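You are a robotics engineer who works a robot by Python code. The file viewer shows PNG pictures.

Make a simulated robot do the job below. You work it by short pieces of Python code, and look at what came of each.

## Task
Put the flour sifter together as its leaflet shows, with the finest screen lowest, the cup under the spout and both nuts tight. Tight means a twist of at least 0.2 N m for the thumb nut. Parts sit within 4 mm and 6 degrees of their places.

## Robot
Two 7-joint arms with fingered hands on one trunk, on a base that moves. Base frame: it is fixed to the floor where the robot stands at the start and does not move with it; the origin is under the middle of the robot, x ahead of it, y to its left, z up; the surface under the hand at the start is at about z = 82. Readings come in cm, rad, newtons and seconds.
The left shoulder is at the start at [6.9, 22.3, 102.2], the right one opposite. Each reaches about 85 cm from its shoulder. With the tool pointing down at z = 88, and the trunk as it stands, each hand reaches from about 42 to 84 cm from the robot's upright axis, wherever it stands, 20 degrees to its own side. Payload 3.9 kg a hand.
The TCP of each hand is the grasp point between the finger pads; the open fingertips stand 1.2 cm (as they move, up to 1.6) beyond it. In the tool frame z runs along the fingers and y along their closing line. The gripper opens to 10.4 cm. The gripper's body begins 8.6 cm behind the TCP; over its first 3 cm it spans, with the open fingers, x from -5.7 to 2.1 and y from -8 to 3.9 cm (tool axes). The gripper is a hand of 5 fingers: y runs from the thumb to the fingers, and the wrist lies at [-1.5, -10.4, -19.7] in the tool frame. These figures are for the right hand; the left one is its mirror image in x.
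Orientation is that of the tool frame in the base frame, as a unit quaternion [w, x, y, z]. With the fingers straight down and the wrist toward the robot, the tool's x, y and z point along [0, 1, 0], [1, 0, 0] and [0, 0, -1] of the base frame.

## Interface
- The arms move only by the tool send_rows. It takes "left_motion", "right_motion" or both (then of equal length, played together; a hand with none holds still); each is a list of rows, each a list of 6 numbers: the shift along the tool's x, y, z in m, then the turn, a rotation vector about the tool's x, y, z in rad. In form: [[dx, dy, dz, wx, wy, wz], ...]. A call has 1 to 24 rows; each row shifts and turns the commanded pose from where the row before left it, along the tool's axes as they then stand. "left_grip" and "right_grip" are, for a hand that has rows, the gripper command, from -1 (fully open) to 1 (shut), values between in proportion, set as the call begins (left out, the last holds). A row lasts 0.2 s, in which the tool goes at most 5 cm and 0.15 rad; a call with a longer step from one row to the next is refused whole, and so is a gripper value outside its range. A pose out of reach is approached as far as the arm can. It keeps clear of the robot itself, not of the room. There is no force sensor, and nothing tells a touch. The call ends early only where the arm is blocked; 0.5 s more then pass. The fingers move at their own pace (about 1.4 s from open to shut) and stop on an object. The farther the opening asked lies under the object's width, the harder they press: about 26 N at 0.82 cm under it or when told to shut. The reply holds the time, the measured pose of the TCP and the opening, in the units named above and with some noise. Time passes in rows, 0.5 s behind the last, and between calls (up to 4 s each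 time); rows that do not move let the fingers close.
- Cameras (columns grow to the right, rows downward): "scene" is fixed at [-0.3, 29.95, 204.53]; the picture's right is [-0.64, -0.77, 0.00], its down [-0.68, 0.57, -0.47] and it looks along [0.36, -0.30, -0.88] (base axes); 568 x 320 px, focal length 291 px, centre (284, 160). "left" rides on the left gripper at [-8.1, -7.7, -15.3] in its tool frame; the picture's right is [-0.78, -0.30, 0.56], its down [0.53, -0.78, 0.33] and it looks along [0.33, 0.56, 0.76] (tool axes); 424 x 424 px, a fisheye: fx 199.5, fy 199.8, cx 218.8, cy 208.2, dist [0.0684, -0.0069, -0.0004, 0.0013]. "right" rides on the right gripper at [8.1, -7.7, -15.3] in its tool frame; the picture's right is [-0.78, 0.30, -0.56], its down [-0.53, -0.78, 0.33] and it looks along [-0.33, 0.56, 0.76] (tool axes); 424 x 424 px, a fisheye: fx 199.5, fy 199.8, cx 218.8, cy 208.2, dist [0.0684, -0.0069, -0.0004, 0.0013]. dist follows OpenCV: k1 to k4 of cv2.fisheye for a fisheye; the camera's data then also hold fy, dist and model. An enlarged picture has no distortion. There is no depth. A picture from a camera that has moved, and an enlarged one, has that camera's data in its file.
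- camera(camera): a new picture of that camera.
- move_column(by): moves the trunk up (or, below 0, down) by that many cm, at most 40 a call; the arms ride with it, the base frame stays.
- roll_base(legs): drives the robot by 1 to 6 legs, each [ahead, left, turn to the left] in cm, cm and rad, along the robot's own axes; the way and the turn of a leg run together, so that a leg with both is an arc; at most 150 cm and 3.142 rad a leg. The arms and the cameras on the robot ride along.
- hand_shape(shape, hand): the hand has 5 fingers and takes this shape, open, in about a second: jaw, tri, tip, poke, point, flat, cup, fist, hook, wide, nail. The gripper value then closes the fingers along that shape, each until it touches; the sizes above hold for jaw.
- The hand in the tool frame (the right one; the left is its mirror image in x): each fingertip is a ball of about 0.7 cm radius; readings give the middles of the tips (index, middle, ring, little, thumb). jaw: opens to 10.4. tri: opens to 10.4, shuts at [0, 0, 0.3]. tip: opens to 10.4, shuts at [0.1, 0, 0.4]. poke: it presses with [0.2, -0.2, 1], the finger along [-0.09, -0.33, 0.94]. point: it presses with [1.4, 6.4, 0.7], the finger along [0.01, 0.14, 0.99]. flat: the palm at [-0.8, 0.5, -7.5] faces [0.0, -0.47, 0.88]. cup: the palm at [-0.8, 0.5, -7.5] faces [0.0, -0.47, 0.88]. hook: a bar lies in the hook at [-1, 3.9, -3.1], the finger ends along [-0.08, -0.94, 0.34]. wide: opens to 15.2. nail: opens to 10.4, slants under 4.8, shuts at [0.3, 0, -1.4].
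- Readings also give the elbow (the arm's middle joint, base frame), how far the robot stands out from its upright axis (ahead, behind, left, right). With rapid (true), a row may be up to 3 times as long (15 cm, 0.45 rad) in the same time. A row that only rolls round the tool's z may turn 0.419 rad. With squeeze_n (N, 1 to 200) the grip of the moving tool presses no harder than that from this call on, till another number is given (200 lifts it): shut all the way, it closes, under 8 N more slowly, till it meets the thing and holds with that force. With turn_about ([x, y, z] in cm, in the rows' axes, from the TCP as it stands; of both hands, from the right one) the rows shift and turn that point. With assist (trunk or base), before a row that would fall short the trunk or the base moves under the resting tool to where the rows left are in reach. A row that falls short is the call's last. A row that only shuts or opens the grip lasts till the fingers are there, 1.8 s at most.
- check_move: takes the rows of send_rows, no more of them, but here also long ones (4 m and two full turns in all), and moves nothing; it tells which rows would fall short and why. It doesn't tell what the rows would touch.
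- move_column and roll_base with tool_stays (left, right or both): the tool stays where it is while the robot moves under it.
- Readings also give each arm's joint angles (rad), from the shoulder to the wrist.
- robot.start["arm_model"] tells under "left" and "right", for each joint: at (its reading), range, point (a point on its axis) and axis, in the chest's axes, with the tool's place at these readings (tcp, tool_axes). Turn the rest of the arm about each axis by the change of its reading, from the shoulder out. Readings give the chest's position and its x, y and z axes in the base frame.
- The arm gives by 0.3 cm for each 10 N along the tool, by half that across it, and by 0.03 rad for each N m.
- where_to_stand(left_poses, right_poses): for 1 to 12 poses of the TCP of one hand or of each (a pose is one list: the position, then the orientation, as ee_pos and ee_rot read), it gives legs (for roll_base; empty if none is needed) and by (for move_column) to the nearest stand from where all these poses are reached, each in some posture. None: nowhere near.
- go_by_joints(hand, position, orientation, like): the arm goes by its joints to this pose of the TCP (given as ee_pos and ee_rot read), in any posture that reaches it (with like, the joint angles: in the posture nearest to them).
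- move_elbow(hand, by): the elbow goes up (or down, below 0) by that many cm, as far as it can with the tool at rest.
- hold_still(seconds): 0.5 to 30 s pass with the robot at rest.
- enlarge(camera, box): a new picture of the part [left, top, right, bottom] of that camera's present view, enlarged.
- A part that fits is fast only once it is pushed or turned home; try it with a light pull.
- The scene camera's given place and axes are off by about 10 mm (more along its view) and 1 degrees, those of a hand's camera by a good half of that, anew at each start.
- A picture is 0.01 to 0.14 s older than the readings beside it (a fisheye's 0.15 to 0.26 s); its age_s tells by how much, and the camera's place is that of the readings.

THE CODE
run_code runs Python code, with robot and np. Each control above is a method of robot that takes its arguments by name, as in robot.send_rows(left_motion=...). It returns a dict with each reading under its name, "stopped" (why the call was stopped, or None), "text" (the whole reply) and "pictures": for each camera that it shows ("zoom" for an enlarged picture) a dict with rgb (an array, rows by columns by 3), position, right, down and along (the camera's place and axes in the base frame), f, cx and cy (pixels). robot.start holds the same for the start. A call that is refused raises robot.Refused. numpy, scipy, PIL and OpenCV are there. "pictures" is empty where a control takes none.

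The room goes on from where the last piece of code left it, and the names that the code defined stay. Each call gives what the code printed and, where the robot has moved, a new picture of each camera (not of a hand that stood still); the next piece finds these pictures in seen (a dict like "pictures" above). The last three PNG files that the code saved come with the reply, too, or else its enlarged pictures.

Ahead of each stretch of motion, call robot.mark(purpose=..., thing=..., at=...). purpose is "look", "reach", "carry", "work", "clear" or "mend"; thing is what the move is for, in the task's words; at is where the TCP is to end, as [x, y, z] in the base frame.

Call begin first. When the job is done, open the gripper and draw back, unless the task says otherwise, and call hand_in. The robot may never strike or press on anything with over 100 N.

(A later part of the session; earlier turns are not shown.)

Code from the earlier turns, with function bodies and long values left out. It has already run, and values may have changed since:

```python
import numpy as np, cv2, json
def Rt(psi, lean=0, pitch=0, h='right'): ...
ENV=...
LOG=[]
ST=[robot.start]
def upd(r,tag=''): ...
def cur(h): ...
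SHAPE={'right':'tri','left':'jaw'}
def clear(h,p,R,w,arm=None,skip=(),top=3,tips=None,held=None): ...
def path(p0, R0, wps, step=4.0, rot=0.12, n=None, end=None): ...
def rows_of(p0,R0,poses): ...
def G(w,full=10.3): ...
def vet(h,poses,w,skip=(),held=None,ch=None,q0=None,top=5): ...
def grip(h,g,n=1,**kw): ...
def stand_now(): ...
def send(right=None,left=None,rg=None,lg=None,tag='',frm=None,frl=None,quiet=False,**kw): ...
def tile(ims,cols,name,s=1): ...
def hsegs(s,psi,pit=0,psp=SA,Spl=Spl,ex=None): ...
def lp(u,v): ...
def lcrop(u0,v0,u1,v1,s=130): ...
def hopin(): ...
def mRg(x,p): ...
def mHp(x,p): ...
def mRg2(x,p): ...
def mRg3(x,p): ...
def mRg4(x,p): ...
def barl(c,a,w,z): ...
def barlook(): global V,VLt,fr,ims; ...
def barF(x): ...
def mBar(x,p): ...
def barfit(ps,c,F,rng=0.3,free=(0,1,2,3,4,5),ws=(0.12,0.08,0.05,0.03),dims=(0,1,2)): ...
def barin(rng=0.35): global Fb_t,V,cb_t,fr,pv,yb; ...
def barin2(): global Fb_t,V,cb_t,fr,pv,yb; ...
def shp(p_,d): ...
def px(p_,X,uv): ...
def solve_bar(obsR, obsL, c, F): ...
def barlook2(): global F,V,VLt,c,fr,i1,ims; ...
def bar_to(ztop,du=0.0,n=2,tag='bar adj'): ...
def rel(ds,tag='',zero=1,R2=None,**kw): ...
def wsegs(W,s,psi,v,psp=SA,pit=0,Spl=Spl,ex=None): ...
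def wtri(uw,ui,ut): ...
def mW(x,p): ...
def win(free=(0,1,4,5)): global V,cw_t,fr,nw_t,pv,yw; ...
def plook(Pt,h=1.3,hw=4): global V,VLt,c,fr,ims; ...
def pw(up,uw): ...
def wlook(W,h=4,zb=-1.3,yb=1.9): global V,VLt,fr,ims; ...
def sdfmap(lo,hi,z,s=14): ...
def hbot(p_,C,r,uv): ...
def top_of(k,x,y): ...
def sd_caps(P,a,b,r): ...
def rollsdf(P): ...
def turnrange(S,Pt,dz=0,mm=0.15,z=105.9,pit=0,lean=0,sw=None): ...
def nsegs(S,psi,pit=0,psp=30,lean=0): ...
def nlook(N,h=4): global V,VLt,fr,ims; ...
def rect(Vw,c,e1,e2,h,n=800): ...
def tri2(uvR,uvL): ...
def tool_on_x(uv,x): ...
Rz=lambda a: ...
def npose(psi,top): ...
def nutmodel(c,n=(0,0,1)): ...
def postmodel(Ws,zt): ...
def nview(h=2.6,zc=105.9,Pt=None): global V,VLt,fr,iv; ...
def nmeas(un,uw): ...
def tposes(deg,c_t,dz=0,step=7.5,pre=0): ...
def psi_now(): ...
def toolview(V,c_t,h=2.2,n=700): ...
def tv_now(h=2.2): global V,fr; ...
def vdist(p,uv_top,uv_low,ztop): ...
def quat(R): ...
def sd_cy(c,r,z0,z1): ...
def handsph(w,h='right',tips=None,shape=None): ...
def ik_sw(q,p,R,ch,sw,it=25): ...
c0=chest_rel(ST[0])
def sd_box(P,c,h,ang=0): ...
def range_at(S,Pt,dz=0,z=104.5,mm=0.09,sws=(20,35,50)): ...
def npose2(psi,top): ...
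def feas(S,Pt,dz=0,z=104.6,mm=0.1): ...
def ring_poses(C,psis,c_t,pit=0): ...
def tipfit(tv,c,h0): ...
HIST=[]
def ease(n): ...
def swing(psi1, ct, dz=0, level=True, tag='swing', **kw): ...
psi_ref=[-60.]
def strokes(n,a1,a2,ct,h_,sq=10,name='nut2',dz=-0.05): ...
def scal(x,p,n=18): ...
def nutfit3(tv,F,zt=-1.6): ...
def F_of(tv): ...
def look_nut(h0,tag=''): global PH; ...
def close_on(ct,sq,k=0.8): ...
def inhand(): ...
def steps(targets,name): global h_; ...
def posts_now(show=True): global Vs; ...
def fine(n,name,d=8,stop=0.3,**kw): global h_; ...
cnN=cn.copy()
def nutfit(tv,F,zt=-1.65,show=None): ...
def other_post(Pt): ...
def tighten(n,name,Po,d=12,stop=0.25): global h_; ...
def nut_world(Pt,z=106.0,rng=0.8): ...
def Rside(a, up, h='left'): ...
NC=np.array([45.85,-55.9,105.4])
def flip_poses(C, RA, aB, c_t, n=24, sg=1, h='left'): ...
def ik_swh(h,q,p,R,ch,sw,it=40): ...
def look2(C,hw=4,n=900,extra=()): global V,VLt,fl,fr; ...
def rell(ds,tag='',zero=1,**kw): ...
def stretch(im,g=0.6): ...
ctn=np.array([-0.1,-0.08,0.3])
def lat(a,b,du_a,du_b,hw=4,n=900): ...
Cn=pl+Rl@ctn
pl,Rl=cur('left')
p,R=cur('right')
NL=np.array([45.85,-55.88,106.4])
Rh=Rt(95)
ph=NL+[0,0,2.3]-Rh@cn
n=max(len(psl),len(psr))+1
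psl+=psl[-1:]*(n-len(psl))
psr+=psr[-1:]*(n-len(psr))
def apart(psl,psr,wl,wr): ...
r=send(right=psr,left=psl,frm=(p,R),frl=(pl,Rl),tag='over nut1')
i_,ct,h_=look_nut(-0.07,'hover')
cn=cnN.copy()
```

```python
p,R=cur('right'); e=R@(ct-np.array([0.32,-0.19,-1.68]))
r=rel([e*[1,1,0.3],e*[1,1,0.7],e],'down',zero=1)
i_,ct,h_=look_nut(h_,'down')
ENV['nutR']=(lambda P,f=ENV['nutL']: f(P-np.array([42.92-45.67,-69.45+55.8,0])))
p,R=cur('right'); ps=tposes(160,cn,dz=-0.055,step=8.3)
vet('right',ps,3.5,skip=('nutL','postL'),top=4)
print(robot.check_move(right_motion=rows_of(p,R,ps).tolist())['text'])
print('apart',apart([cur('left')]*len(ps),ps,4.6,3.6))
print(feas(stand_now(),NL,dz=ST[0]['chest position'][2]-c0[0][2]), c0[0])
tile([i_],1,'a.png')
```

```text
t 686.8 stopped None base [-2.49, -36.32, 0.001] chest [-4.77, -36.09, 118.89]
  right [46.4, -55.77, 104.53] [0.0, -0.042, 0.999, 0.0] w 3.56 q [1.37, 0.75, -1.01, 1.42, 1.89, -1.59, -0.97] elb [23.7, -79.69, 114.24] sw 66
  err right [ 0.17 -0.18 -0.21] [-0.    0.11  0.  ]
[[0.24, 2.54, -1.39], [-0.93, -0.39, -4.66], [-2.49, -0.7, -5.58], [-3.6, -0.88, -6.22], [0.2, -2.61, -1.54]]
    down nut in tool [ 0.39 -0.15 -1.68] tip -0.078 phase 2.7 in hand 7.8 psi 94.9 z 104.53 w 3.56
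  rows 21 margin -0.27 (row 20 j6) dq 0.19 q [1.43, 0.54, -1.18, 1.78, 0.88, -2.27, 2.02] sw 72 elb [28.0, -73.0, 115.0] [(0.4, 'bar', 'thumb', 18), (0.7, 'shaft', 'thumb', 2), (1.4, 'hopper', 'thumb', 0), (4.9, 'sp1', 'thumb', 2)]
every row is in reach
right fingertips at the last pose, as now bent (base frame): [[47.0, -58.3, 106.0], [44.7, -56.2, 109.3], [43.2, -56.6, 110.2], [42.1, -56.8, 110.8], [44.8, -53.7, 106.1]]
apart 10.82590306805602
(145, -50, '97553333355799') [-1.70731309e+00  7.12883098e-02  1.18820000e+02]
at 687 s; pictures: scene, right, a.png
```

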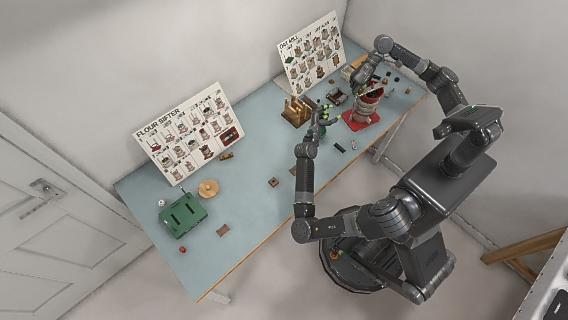

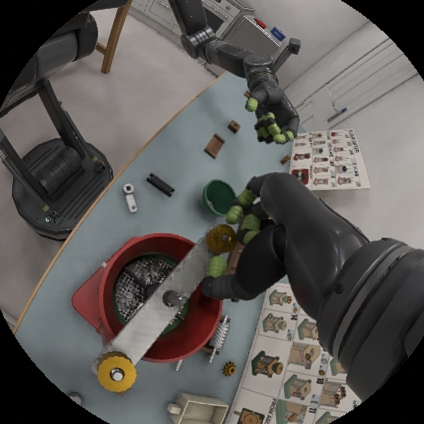

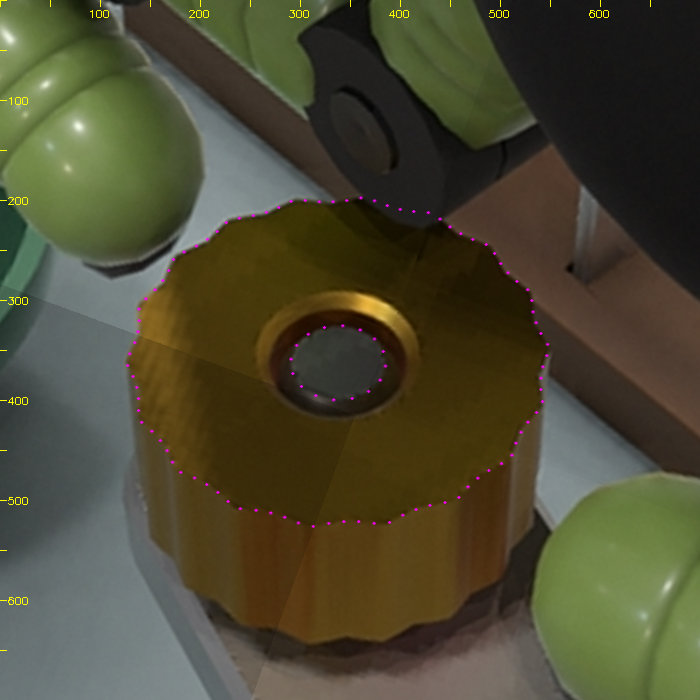

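```python
robot.mark(purpose='work',thing='thumb nut',at=[45.6,-56.0,104.6])
r=grip('right',1,squeeze_n=10)
r=swing(-50,cn,dz=-0.05,level=False,tag='nut1 turn')
r=upd(robot.send_rows(right_motion=[[0]*6],right_grip=float(G(3.5))),'grip'); i_,ct,h_=look_nut(h_+0.05,'open')
tile([i_],1,'a.png'); print(ST[0]['chest position'])
```

```text
grip t 688.1 None w 2.18 [[0.23, 1.7, -1.44], [-0.97, -0.47, -5.14], [-2.55, -0.72, -5.88], [-3.62, -0.76, -6.51], [0.18, -2.02, -1.44]]
  err right [-0.21  0.05  0.28] [ 0.01 -0.36  0.35]
   nut1 turn t 693.1 None elb [25.83, -77.1, 122.98] out 46.9 q [1.752, 0.658, -1.567, 1.894, 1.121, -1.923, 1.979]
    open nut in tool [ 0.22 -0.35 -1.66] tip 0.088 phase 1.3 in hand 10.9 psi -49.7 z 104.72 w 3.61
[-4.77, -36.18, 118.69]
at 695 s; pictures: scene, right, a.png
```

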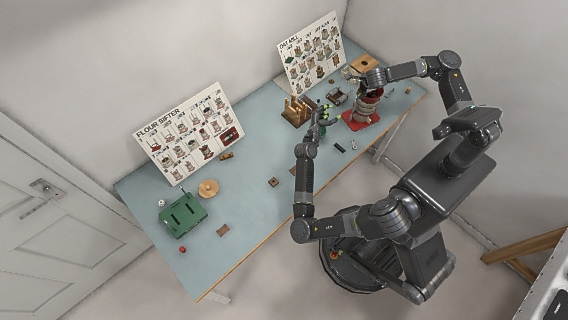

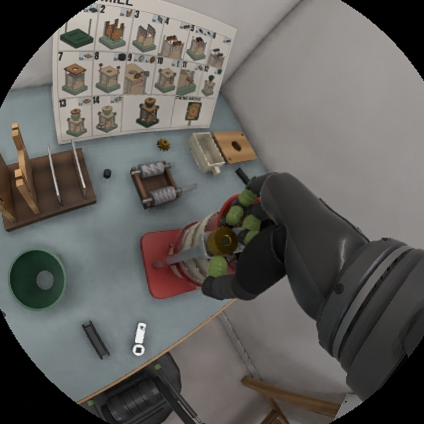

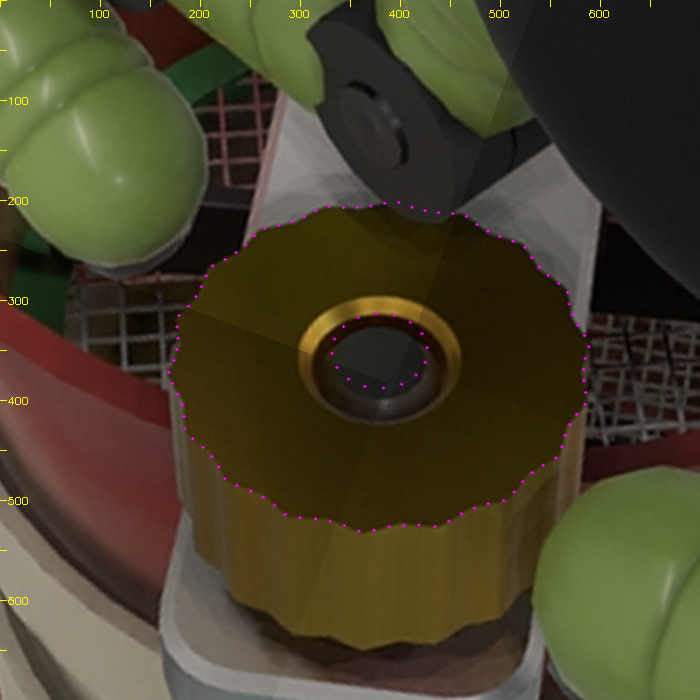

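```python
def strokes2(n,a1,a2,ct,hx,sq=10,name='nut1'):
    o=[]; dz=-(a1-a2)/360*0.125
    for k in range(n):
        r=swing(a1,ct,tag=name+' back')
        if r['stopped']: break
        i_,ct,hh=look_nut(hx,'back'); o.append(i_); e=ct-cn; e[2]=0; b=(HIST[-1][4]-HIST[-1][5])%20
        if np.linalg.norm(e)>0.5: print('off centre'); break
        if np.linalg.norm(e)>0.15: r=upd(robot.send_rows(right_motion=[[float(e[0]/100),float(e[1]/100),0,0,0,0]]+[[0]*6]*4,right_grip=1.0,squeeze_n=sq),'grip trim')
        else: r=grip('right',1,squeeze_n=sq)
        if not 1.7<r['right_width']<2.5: print('width',r['right_width']); break
        r=swing(a2,cn,dz=dz,level=False,tag=name+' turn')
        if r['stopped']: break
        hx-=dz; r=upd(robot.send_rows(right_motion=[[0]*6],right_grip=float(G(3.5))),'grip'); i_,ct,hn=look_nut(hx,'open'); o.append(i_)
        lag=((HIST[-1][4]-HIST[-1][5])-b+10)%20-10; print('      lag %.1f expected tip %.3f'%(lag,hx))
        if np.linalg.norm((ct-cn)[:2])>0.5: print('off centre'); break
    tile([cv2.resize(i,(470,470),interpolation=cv2.INTER_AREA) for i in o],4,'a.png'); return ct,hx
ct,hx=strokes2(3,106,-52,ct,-0.03)
```

```text
err right [-0.15 -0.11 -0.18] [-0.03  0.23 -0.37]
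   nut1 back t 699.3 None elb [24.2, -79.39, 118.4] out 50.6 q [1.576, 0.754, -1.332, 1.342, 2.11, -1.566, -1.204]
    back nut in tool [ 0.06 -0.2  -1.79] tip -0.043 phase 1.1 in hand 15.5 psi 105.7 z 104.5 w 3.61
  err right [-0.34  0.05  0.05] [ 0.01 -0.15  0.43]
   nut1 turn t 705.5 None elb [25.42, -76.51, 125.38] out 47.0 q [1.873, 0.641, -1.728, 1.881, 1.213, -1.833, 2.058]
    open nut in tool [ 0.17 -0.25 -1.65] tip 0.020 phase 8.4 in hand 0.0 psi -51.6 z 104.65 w 3.63
      lag 4.6 expected tip 0.025
  err right [-0.06 -0.01  0.09] [ 0.39 -0.29  0.1 ]
   nut1 back t 711.7 None elb [23.85, -79.85, 120.24] out 50.5 q [1.632, 0.761, -1.449, 1.339, 2.176, -1.506, -1.25]
    back nut in tool [ 0.2  -0.34 -1.64] tip 0.016 phase 8.3 in hand 2.3 psi 105.9 z 104.69 w 3.63
  err right [-0.18  0.26  0.  ] [-0.29 -0.39 -0.29]
   nut1 turn t 717.8 None elb [25.34, -75.84, 126.89] out 46.6 q [1.918, 0.623, -1.785, 1.876, 1.243, -1.815, 2.079]
    open nut in tool [ 0.28 -0.28 -1.64] tip 0.087 phase 10.1 in hand 2.2 psi -52.2 z 104.62 w 3.53
      lag -0.1 expected tip 0.080
  err right [ 0.01 -0.   -0.18] [ 0.42  0.29 -0.13]
   nut1 back t 724.3 None elb [23.81, -79.62, 121.22] out 50.2 q [1.698, 0.763, -1.543, 1.333, 2.239, -1.48, -1.271]
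    back nut in tool [ 0.14 -0.35 -1.69] tip 0.090 phase 9.8 in hand 3.9 psi 105.9 z 104.37 w 3.48
  err right [-0.27  0.27 -0.08] [-0.47 -0.43  0.18]
   nut1 turn t 730.3 None elb [24.96, -75.7, 127.45] out 46.6 q [1.95, 0.618, -1.826, 1.881, 1.255, -1.785, 2.086]
    open nut in tool [ 0.2  -0.27 -1.57] tip 0.132 phase 15.2 in hand 7.1 psi -51.9 z 104.56 w 3.57
      lag 3.2 expected tip 0.135
at 733 s; pictures: scene, a.png
```

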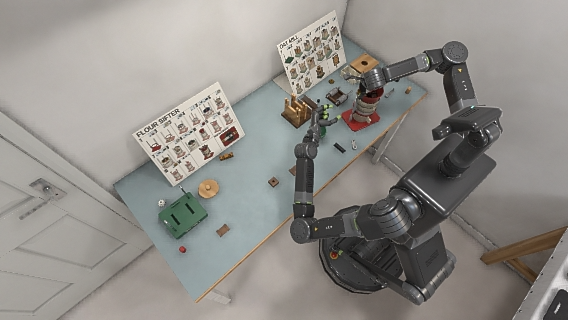

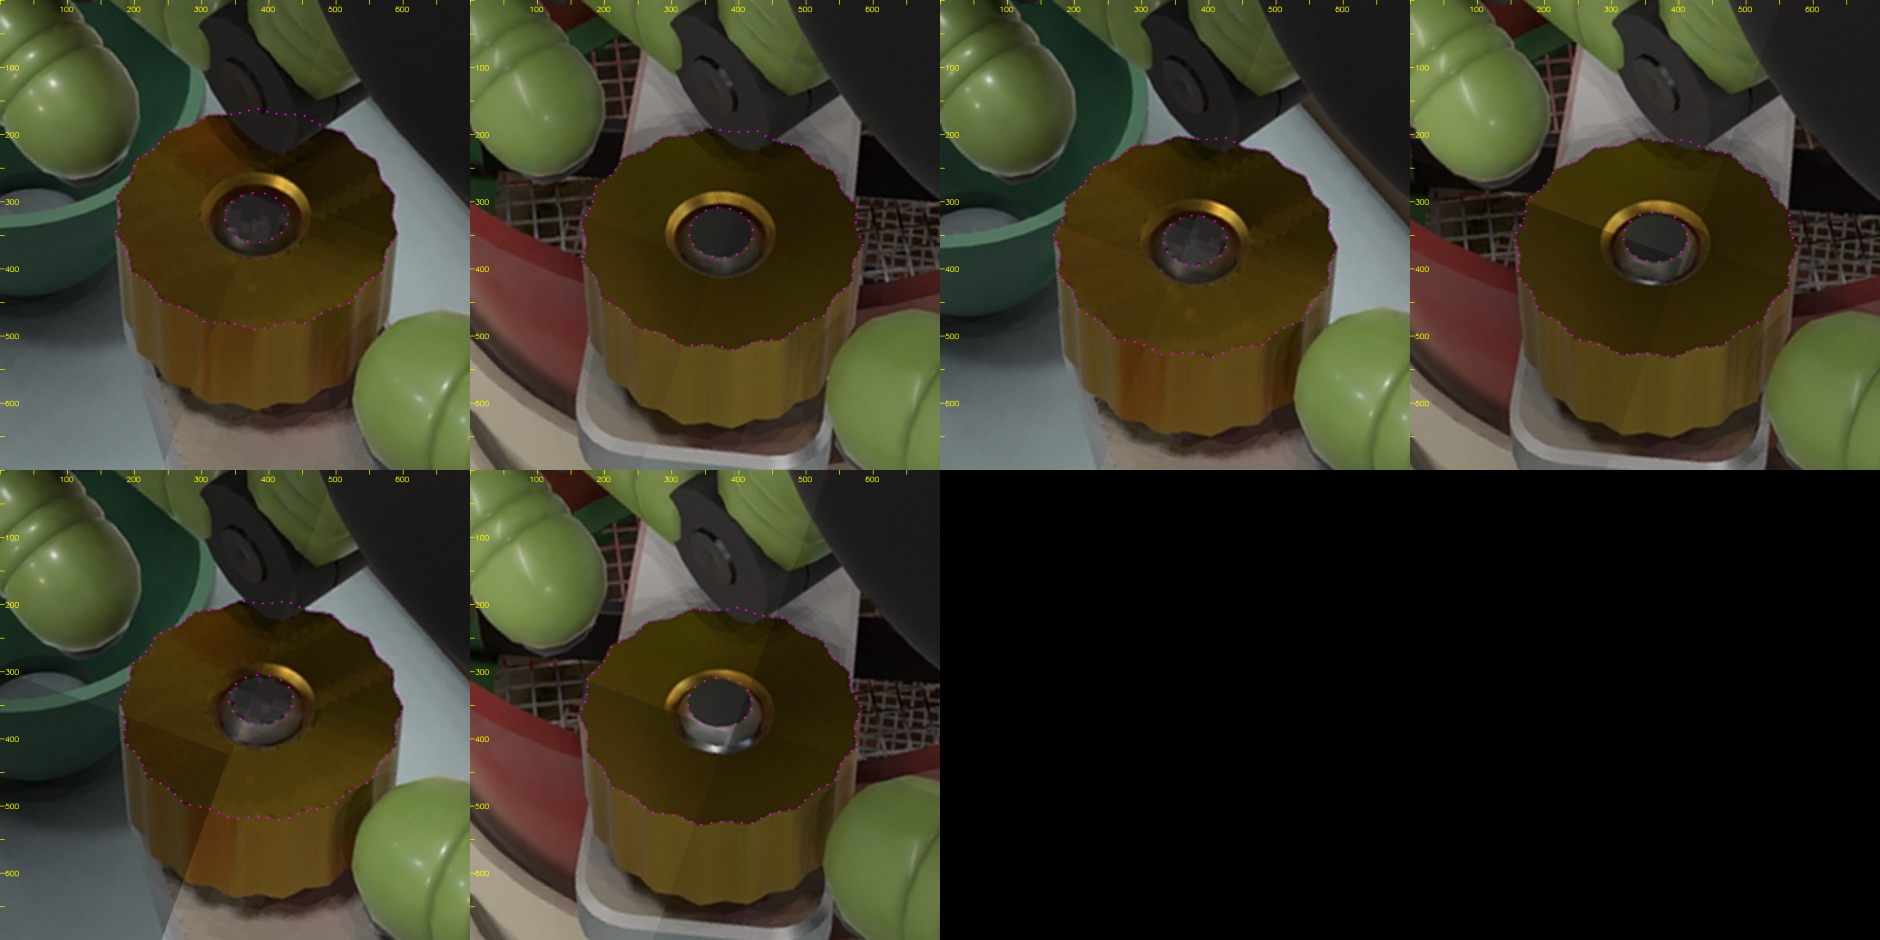

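```python
ct,hx=strokes2(3,104,-62,ct,0.133)
```

```text
err right [-0.11  0.09  0.  ] [ 0.47 -0.06 -0.11]
   nut1 back t 737.1 None elb [23.46, -80.2, 120.59] out 50.7 q [1.705, 0.782, -1.545, 1.36, 2.234, -1.457, -1.236]
    back nut in tool [ 0.13 -0.19 -1.81] tip 0.135 phase 15.8 in hand 11.9 psi 103.9 z 104.43 w 3.57
  err right [-0.46  0.2   0.18] [-0.4  -0.31  0.02]
   nut1 turn t 743.4 None elb [25.75, -73.67, 129.3] out 44.8 q [2.035, 0.546, -1.927, 1.812, 1.391, -1.791, 2.241]
    open nut in tool [ 0.3  -0.23 -1.75] tip 0.183 phase 12.8 in hand 14.8 psi -62.1 z 104.34 w 3.49
      lag 3.0 expected tip 0.191
  err right [ 0.12 -0.02 -0.19] [ 0.24 -0.09  0.36]
   nut1 back t 749.8 None elb [23.52, -80.08, 121.75] out 50.5 q [1.731, 0.773, -1.599, 1.349, 2.26, -1.438, -1.264]
    back nut in tool [ 0.29 -0.24 -1.72] tip 0.187 phase 12.7 in hand 8.4 psi 104.3 z 104.2 w 3.49
grip t 751.1 None w 2.19 [[0.35, 1.74, -1.38], [-0.77, -0.36, -5.14], [-2.52, -0.79, -5.91], [-3.62, -0.83, -6.51], [0.15, -1.98, -1.52]]
  err right [-0.08  0.2   0.23] [-0.03 -0.23 -0.12]
   nut1 turn t 755.9 None elb [25.4, -74.06, 129.82] out 44.8 q [2.046, 0.543, -1.948, 1.81, 1.405, -1.77, 2.243]
    open nut in tool [ 0.22 -0.11 -1.69] tip 0.233 phase 9.6 in hand 11.7 psi -62.1 z 104.39 w 3.43
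      lag 3.3 expected tip 0.248
  err right [ 0.1  -0.06 -0.07] [0.11 0.01 0.01]
   nut1 back t 762.2 None elb [23.59, -80.26, 121.71] out 50.7 q [1.765, 0.777, -1.635, 1.353, 2.285, -1.433, -1.265]
    back nut in tool [ 0.17 -0.11 -1.72] tip 0.241 phase 10.1 in hand 6.1 psi 104.0 z 104.31 w 3.42
  err right [-0.27 -0.03  0.04] [-0.53 -0.24  0.02]
   nut1 turn t 768.4 None elb [25.63, -73.57, 130.64] out 44.6 q [2.059, 0.534, -1.972, 1.812, 1.41, -1.754, 2.246]
    open nut in tool [ 0.19 -0.19 -1.63] tip 0.295 phase 6.1 in hand 8.1 psi -61.9 z 104.47 w 3.55
      lag 2.0 expected tip 0.306
at 770 s; pictures: scene, right, a.png
```

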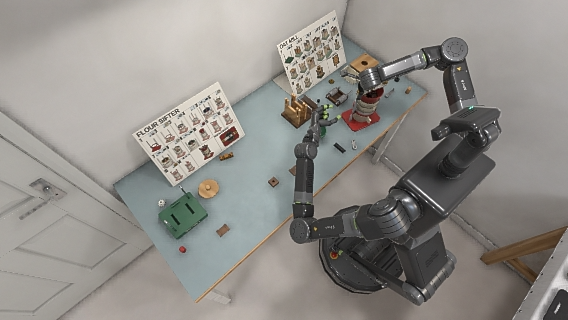

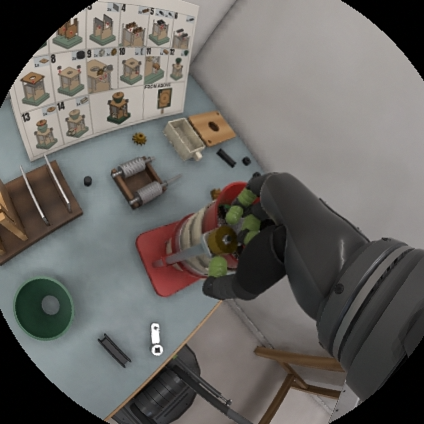

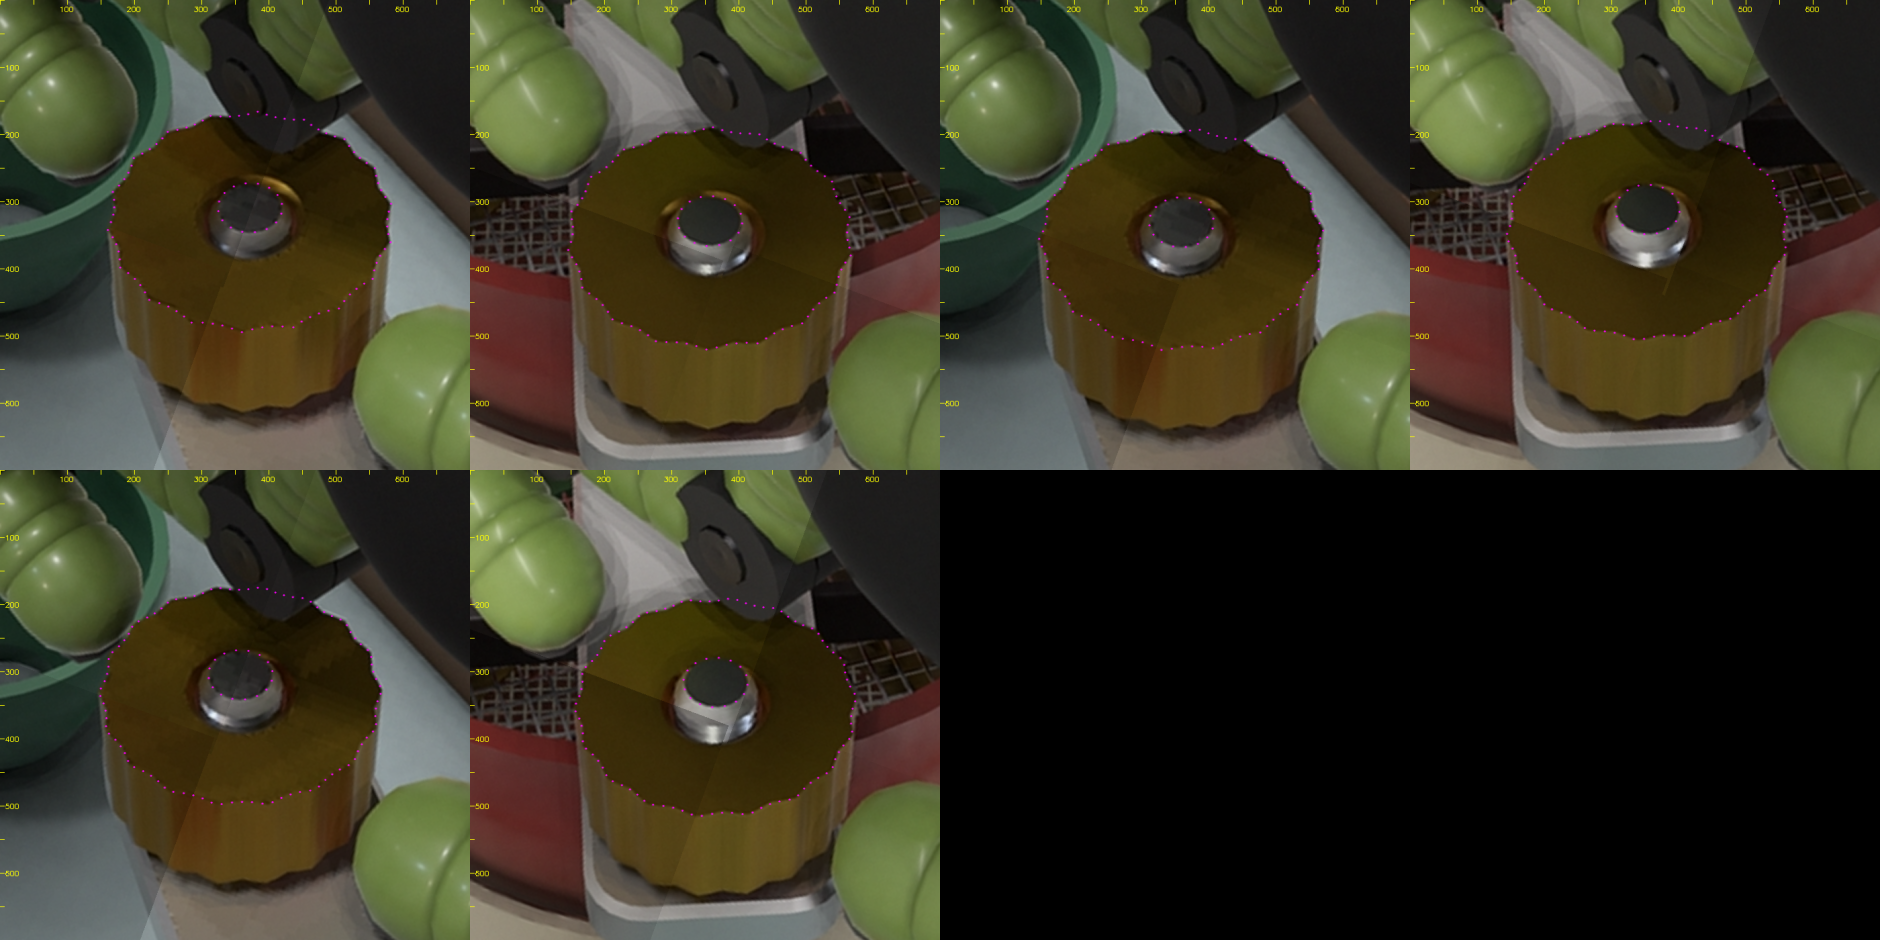

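```python
h_=0.296; out=[]
r=swing(104,ct,tag='nut1 back'); i_,ct,hh=look_nut(h_,'back'); out.append(i_)
e=ct-cn; e[2]=0
if np.linalg.norm(e)>0.15: r=upd(robot.send_rows(right_motion=[[float(e[0]/100),float(e[1]/100),0,0,0,0]]+[[0]*6]*4,right_grip=1.0,squeeze_n=10),'grip trim')
else: r=grip('right',1,squeeze_n=10)
i_,ct,hh=look_nut(h_,'gripped'); out.append(i_)
steps([10,-62],'nut1')
```

```text
err right [-0.1   0.05  0.12] [0.45 0.06 0.01]
   nut1 back t 774.9 None elb [23.47, -80.07, 122.38] out 50.8 q [1.777, 0.777, -1.655, 1.356, 2.3, -1.422, -1.271]
    back nut in tool [ 0.13 -0.25 -1.57] tip 0.297 phase 5.8 in hand 1.9 psi 103.9 z 104.51 w 3.55
    gripped nut in tool [ 0.38 -0.16 -1.52] tip 0.294 phase 6.3 in hand 2.4 psi 103.9 z 104.49 w 2.04
  err right [-0.32 -0.   -0.08] [ 0.14 -0.05  0.23]
   nut1 tighten t 779.4 None elb [17.78, -83.51, 127.56] out 55.0 q [2.107, 0.929, -1.99, 2.007, 1.293, -1.031, 1.002]
    [0.28, 1.67, -1.36] [0.2, -1.94, -1.45]
    turned nut in tool [ 0.43 -0.15 -1.54] tip 0.325 phase 13.2 in hand 3.1 psi 10.1 z 104.4 w 1.98
  err right [-0.05  0.18  0.05] [-0.44 -0.03  0.13]
   nut1 tighten t 781.8 None elb [25.37, -73.65, 130.99] out 44.4 q [2.087, 0.529, -2.004, 1.819, 1.424, -1.731, 2.253]
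    [0.28, 1.67, -1.36] [0.01, -1.82, -1.51]
    turned nut in tool [ 0.34 -0.12 -1.52] tip 0.351 phase 5.3 in hand 7.2 psi -61.9 z 104.44 w 1.97
lag 4.12592646938948
at 782 s; pictures: scene, right, a.png
```

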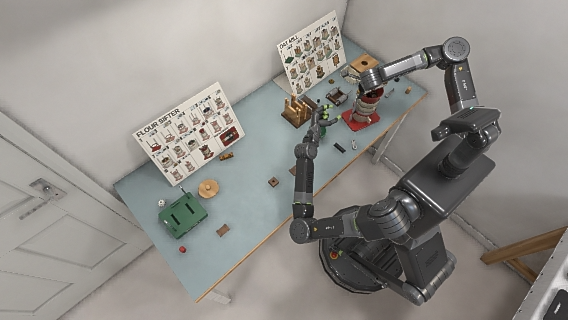

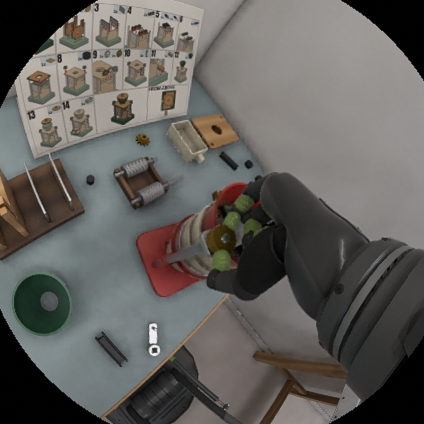

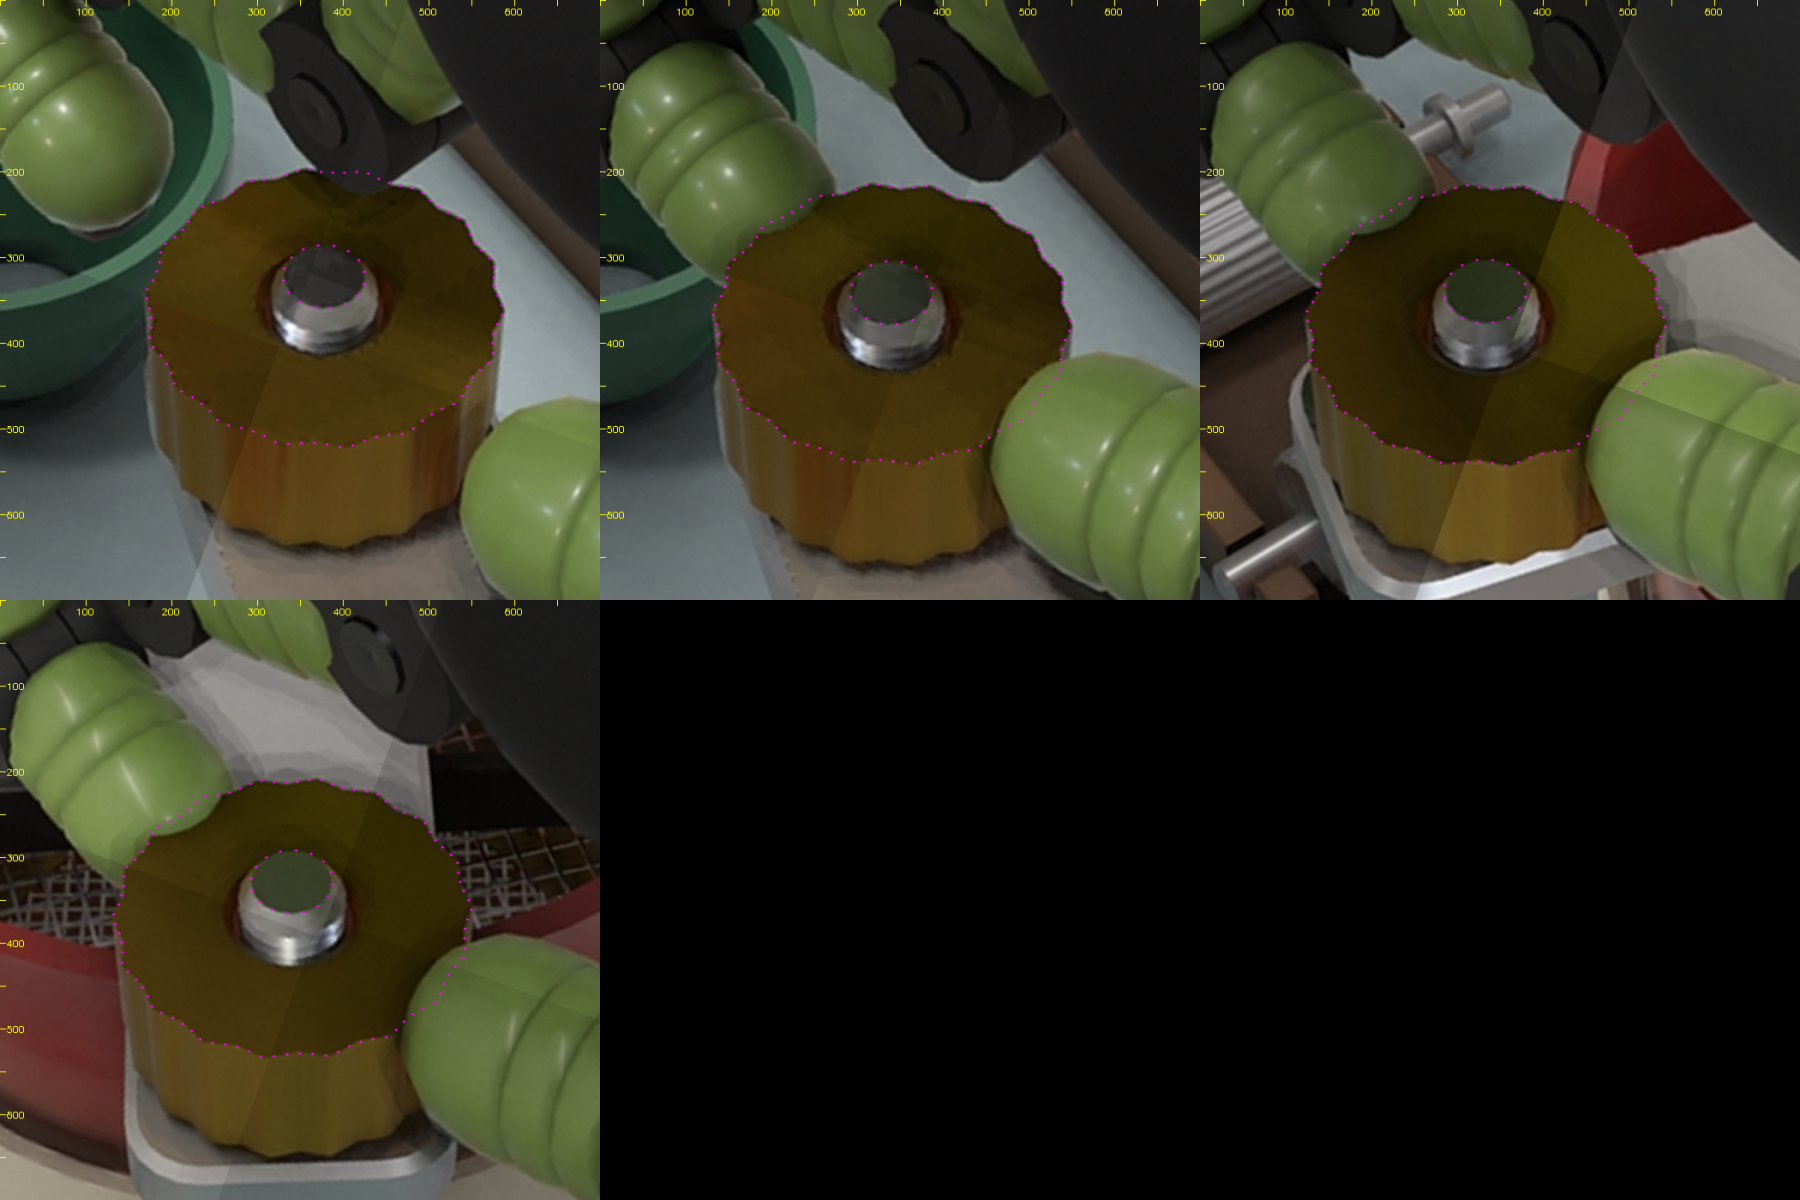

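```python
for t,r_,_ in LOG:
    if 617<r_['time']<641: print(r_['time'],t,r_['right_ee_pos'],r_['right_width'],r_['right_shape'],r_['right_fingertips'][:2],r_['right_fingertips'][4])
r=upd(robot.send_rows(right_motion=[[0]*6],right_grip=float(G(3.6))),'grip'); i_,ct,hh=look_nut(0.35,'open')
p,R=cur('right'); NLw=p+R@ct; print(NLw)
cT=np.array([0.03,0.03,-0.12]); Rh=Rt(62); ph=NLw+[0,0,3.4]-Rh@cT
ps=path(p,R,[(p+[0,0,1.5],R),(p*0.5+ph*0.5+[0,0,1.6],Rt(-10)),(ph,Rh)],rot=0.14); vet('right',ps,3.6,top=4)
sv=SHAPE['right']; SHAPE['right']='tri'; print(clear('right',ph,Rh,10.4,top=3)); 
ps2=[(NLw-Rt(a_)@cT,Rt(a_)) for a_ in range(62,-65,-9)]; print([clear('right',*q_,2.2,skip=('nutL','postL'),top=1)[0] for q_ in ps2[::2]]); print(clear('right',*ps2[0],3.6,skip=('nutL','postL'),top=3)); SHAPE['right']=sv
```

```text
618.0 grip trim [43.23, -69.66, 104.4] 1.99 nail [[0.3, 1.66, -1.27], [-0.81, -0.28, -5.48]] [0.18, -1.95, -1.5]
619.6 grip [43.11, -69.74, 104.25] 3.65 nail [[0.32, 2.52, -1.42], [-0.81, -0.41, -4.78]] [0.19, -2.59, -1.46]
621.3 rise [43.21, -69.49, 108.46] 3.65 nail [[0.32, 2.52, -1.42], [-0.81, -0.41, -4.78]] [0.19, -2.59, -1.46]
622.2 tri [43.22, -69.49, 108.46] 9.42 tri [[0.73, 5.64, 0.35], [-0.9, 5.26, 0.39]] [0.12, -5.78, 0.2]
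625.2 tri hover [43.1, -69.42, 107.22] 3.83 tri [[0.93, 2.57, 0.42], [-0.88, 2.66, 0.35]] [-0.01, -2.58, 0.36]
626.9 tri down [42.99, -69.47, 105.74] 3.83 tri [[0.93, 2.57, 0.42], [-0.88, 2.66, 0.35]] [-0.01, -2.58, 0.36]
629.4 grip trim [42.98, -69.55, 105.86] 1.91 tri [[0.86, 1.71, 0.4], [-0.76, 1.62, 0.45]] [0.02, -1.79, 0.14]
631.0 nut2 tighten [43.02, -69.32, 105.9] 1.8 tri [[0.96, 1.46, 0.48], [-0.86, 1.59, 0.35]] [-0.06, -1.66, 0.16]
632.0 nut2 tighten [43.02, -69.27, 105.79] 1.65 tri [[1.02, 1.39, 0.37], [-0.86, 1.59, 0.35]] [-0.37, -1.7, 0.16]
633.1 nut2 tighten [43.06, -69.27, 105.78] 1.77 tri [[0.91, 1.48, 0.26], [-0.85, 1.59, 0.38]] [-0.16, -1.63, 0.13]
634.6 nut2 tighten [43.14, -69.47, 106.02] 0.55 tri [[0.69, 0.85, 0.37], [-1.05, 0.43, 0.11]] [1.21, 0.42, -0.39]
638.3 ease off [43.83, -69.69, 109.23] 0.0 tri [[0.2, 0.95, 0.46], [-1.04, -0.91, -0.41]] [0.67, 0.36, -0.21]
639.2 nail [43.85, -69.71, 109.21] 9.27 nail [[0.1, 5.54, 0.26], [-0.96, -0.57, -4.51]] [0.06, -5.36, 0.34]
    open nut in tool [ 0.31 -0.33 -1.53] tip 0.348 phase 4.8 in hand 6.8 psi -62.0 z 104.41 w 3.71
[ 45.95838779 -55.85615859 105.93098514]
  rows 18 margin 0.26 (row 0 j6) dq 0.21 q [1.95, 0.96, -1.72, 1.67, 2.03, -1.09, -0.42] sw 93 elb [18.0, -84.0, 125.0] [(0.5, 'nutL', 'thumb', 0), (0.7, 'postL', 'thumb', 0), (1.8, 'bar', 'thumb', 0), (2.3, 'shaft', 'ring', 0)]
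[(1.5, 'shaft', 'thumb'), (3.7, 'bar', 'thumb'), (4.7, 'hopper', 'thumb')]
[(0.3, 'bar', 'middle'), (0.3, 'bar', 'thumb'), (0.3, 'bar', 'index'), (0.3, 'bar', 'index'), (0.4, 'bar', 'thumb'), (0.3, 'bar', 'middle'), (0.2, 'bar', 'middle'), (0.2, 'bar', 'middle')]
[(0.3, 'bar', 'thumb'), (1.3, 'hopper', 'thumb'), (2.5, 'shaft', 'thumb')]
at 783 s; pictures: scene, right, 3914_zoom.png, 3915_zoom.png, 3916_zoom.png
```

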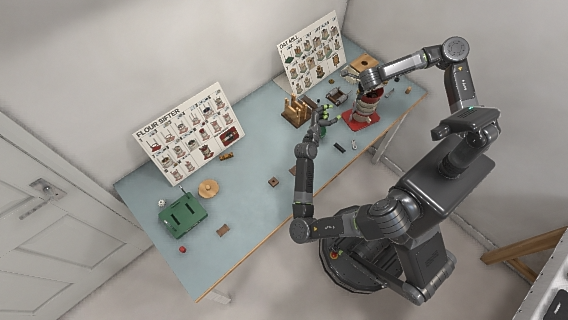

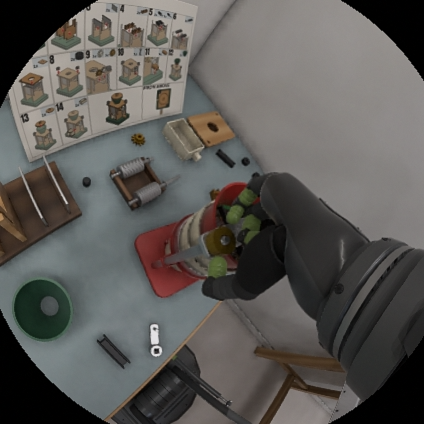

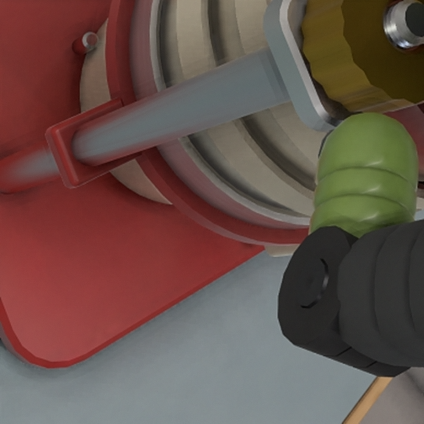

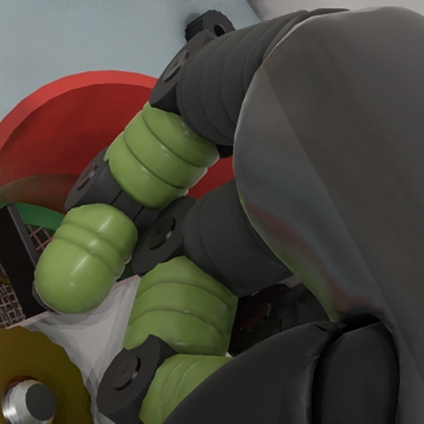

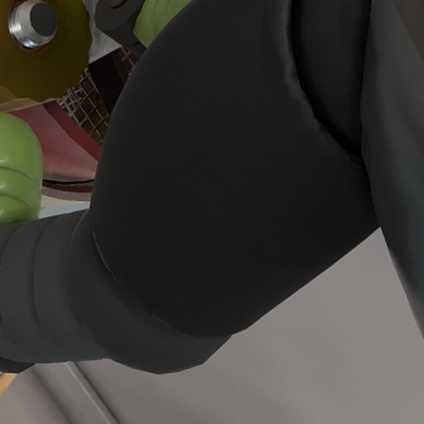

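```python
robot.mark(purpose='reach',thing='thumb nut',at=np.round(NLw-Rh@cT,1).tolist())
r=send(right=ps,frm=(p,R),tag='rise'); psi_ref[0]=62
r=upd(robot.hand_shape(shape='tri',hand='right'),'tri'); SHAPE['right']='tri'
r=rel([[0,0,-z] for z in (0,0,0,0.5,1.1,1.7,2.0)],'tri hover',zero=1,rg=G(3.8))
cn=cT+[0,0,1.4]; i_,ct,hh=look_nut(0.35,'hover'); cn=cT.copy(); tile([i_],1,'a.png')
```

```text
t 787.3 stopped None base [-2.49, -36.32, 0.001] chest [-4.79, -36.17, 118.1]
  right [45.8, -55.72, 109.06] [0.001, 0.239, 0.971, 0.002] w 3.7 q [1.96, 0.95, -1.73, 1.68, 2.04, -1.08, -0.41] elb [18.29, -83.79, 125.01] sw 93
  err right [-0.17  0.18 -0.15] [ 0.19 -0.17  0.34]
t 791.8 stopped None base [-2.49, -36.32, 0.001] chest [-4.79, -36.18, 118.09]
  right [45.87, -55.83, 107.19] [0.0, 0.241, 0.97, 0.001] w 3.94 q [1.93, 0.96, -1.73, 1.7, 2.01, -1.04, -0.41] elb [18.45, -84.33, 123.95] sw 94
  err right [ 0.04 -0.11  0.15] [ 0.    0.   -0.14]
[[0.81, 2.61, 0.45], [-0.96, 2.61, 0.36], [-2.47, -0.59, -5.56], [-3.73, -0.84, -6.24], [-0.02, -2.6, 0.3]]
    hover nut in tool [-0.05  0.1   1.15] tip 0.343 phase 4.7 in hand 2.7 psi 62.0 z 107.19 w 3.94
at 792 s; pictures: scene, right, a.png
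```

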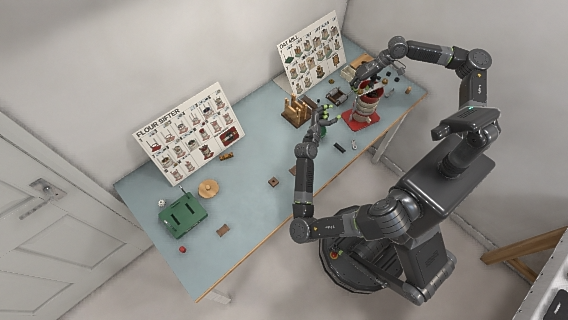

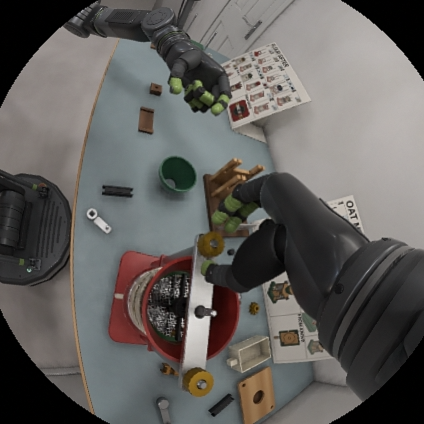

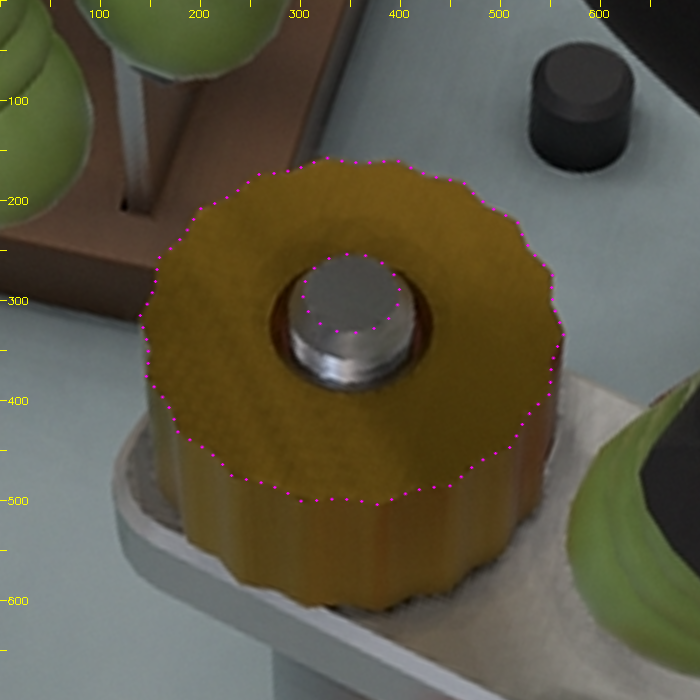

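```python
p,R=cur('right'); e=R@(ct-np.array([0.02,0.0,-0.1]))
r=rel([e*[1,1,0.4],e*[1,1,0.75],e],'tri down',zero=1); out=[]
i_,ct,hh=look_nut(0.35,'down'); out.append(i_)
robot.mark(purpose='work',thing='thumb nut',at=np.round(cur('right')[0],1).tolist())
e=(ct-np.array([0.02,0,-0.1]))*0.8
if np.linalg.norm(e)<0.12: e*=0
r=upd(robot.send_rows(right_motion=[[float(e[0]/100),float(e[1]/100),float(e[2]/100),0,0,0]]+[[0]*6]*5,right_grip=float(G(1.1)),squeeze_n=22),'grip trim'); print(r['right_width'],r['right_fingertips'])
i_,ct,h_=look_nut(0.35,'gripped'); out.append(i_); tile(out,2,'a.png')
```

```text
t 793.0 stopped None base [-2.49, -36.32, 0.001] chest [-4.79, -36.17, 118.09]
  right [45.86, -55.69, 106.0] [0.0, 0.241, 0.971, 0.001] w 3.94 q [1.9, 0.96, -1.74, 1.71, 2.0, -1.02, -0.42] elb [18.77, -84.51, 123.87] sw 94
  err right [-0.11  0.08  0.06] [-0.   -0.    0.03]
[[0.81, 2.61, 0.45], [-0.96, 2.61, 0.36], [-2.47, -0.59, -5.56], [-3.73, -0.84, -6.24], [-0.02, -2.6, 0.3]]
    down nut in tool [ 0.04 -0.19  0.03] tip 0.347 phase 4.9 in hand 2.7 psi 62.2 z 106.0 w 3.94
1.86 [[0.9, 1.52, 0.48], [-0.81, 1.58, 0.33], [-2.38, -0.7, -6.31], [-3.57, -0.79, -6.86], [-0.02, -1.64, 0.29]]
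    gripped nut in tool [ 0.    0.05 -0.1 ] tip 0.341 phase 8.4 in hand 6.3 psi 62.1 z 105.88 w 1.86
at 795 s; pictures: scene, right, a.png
```

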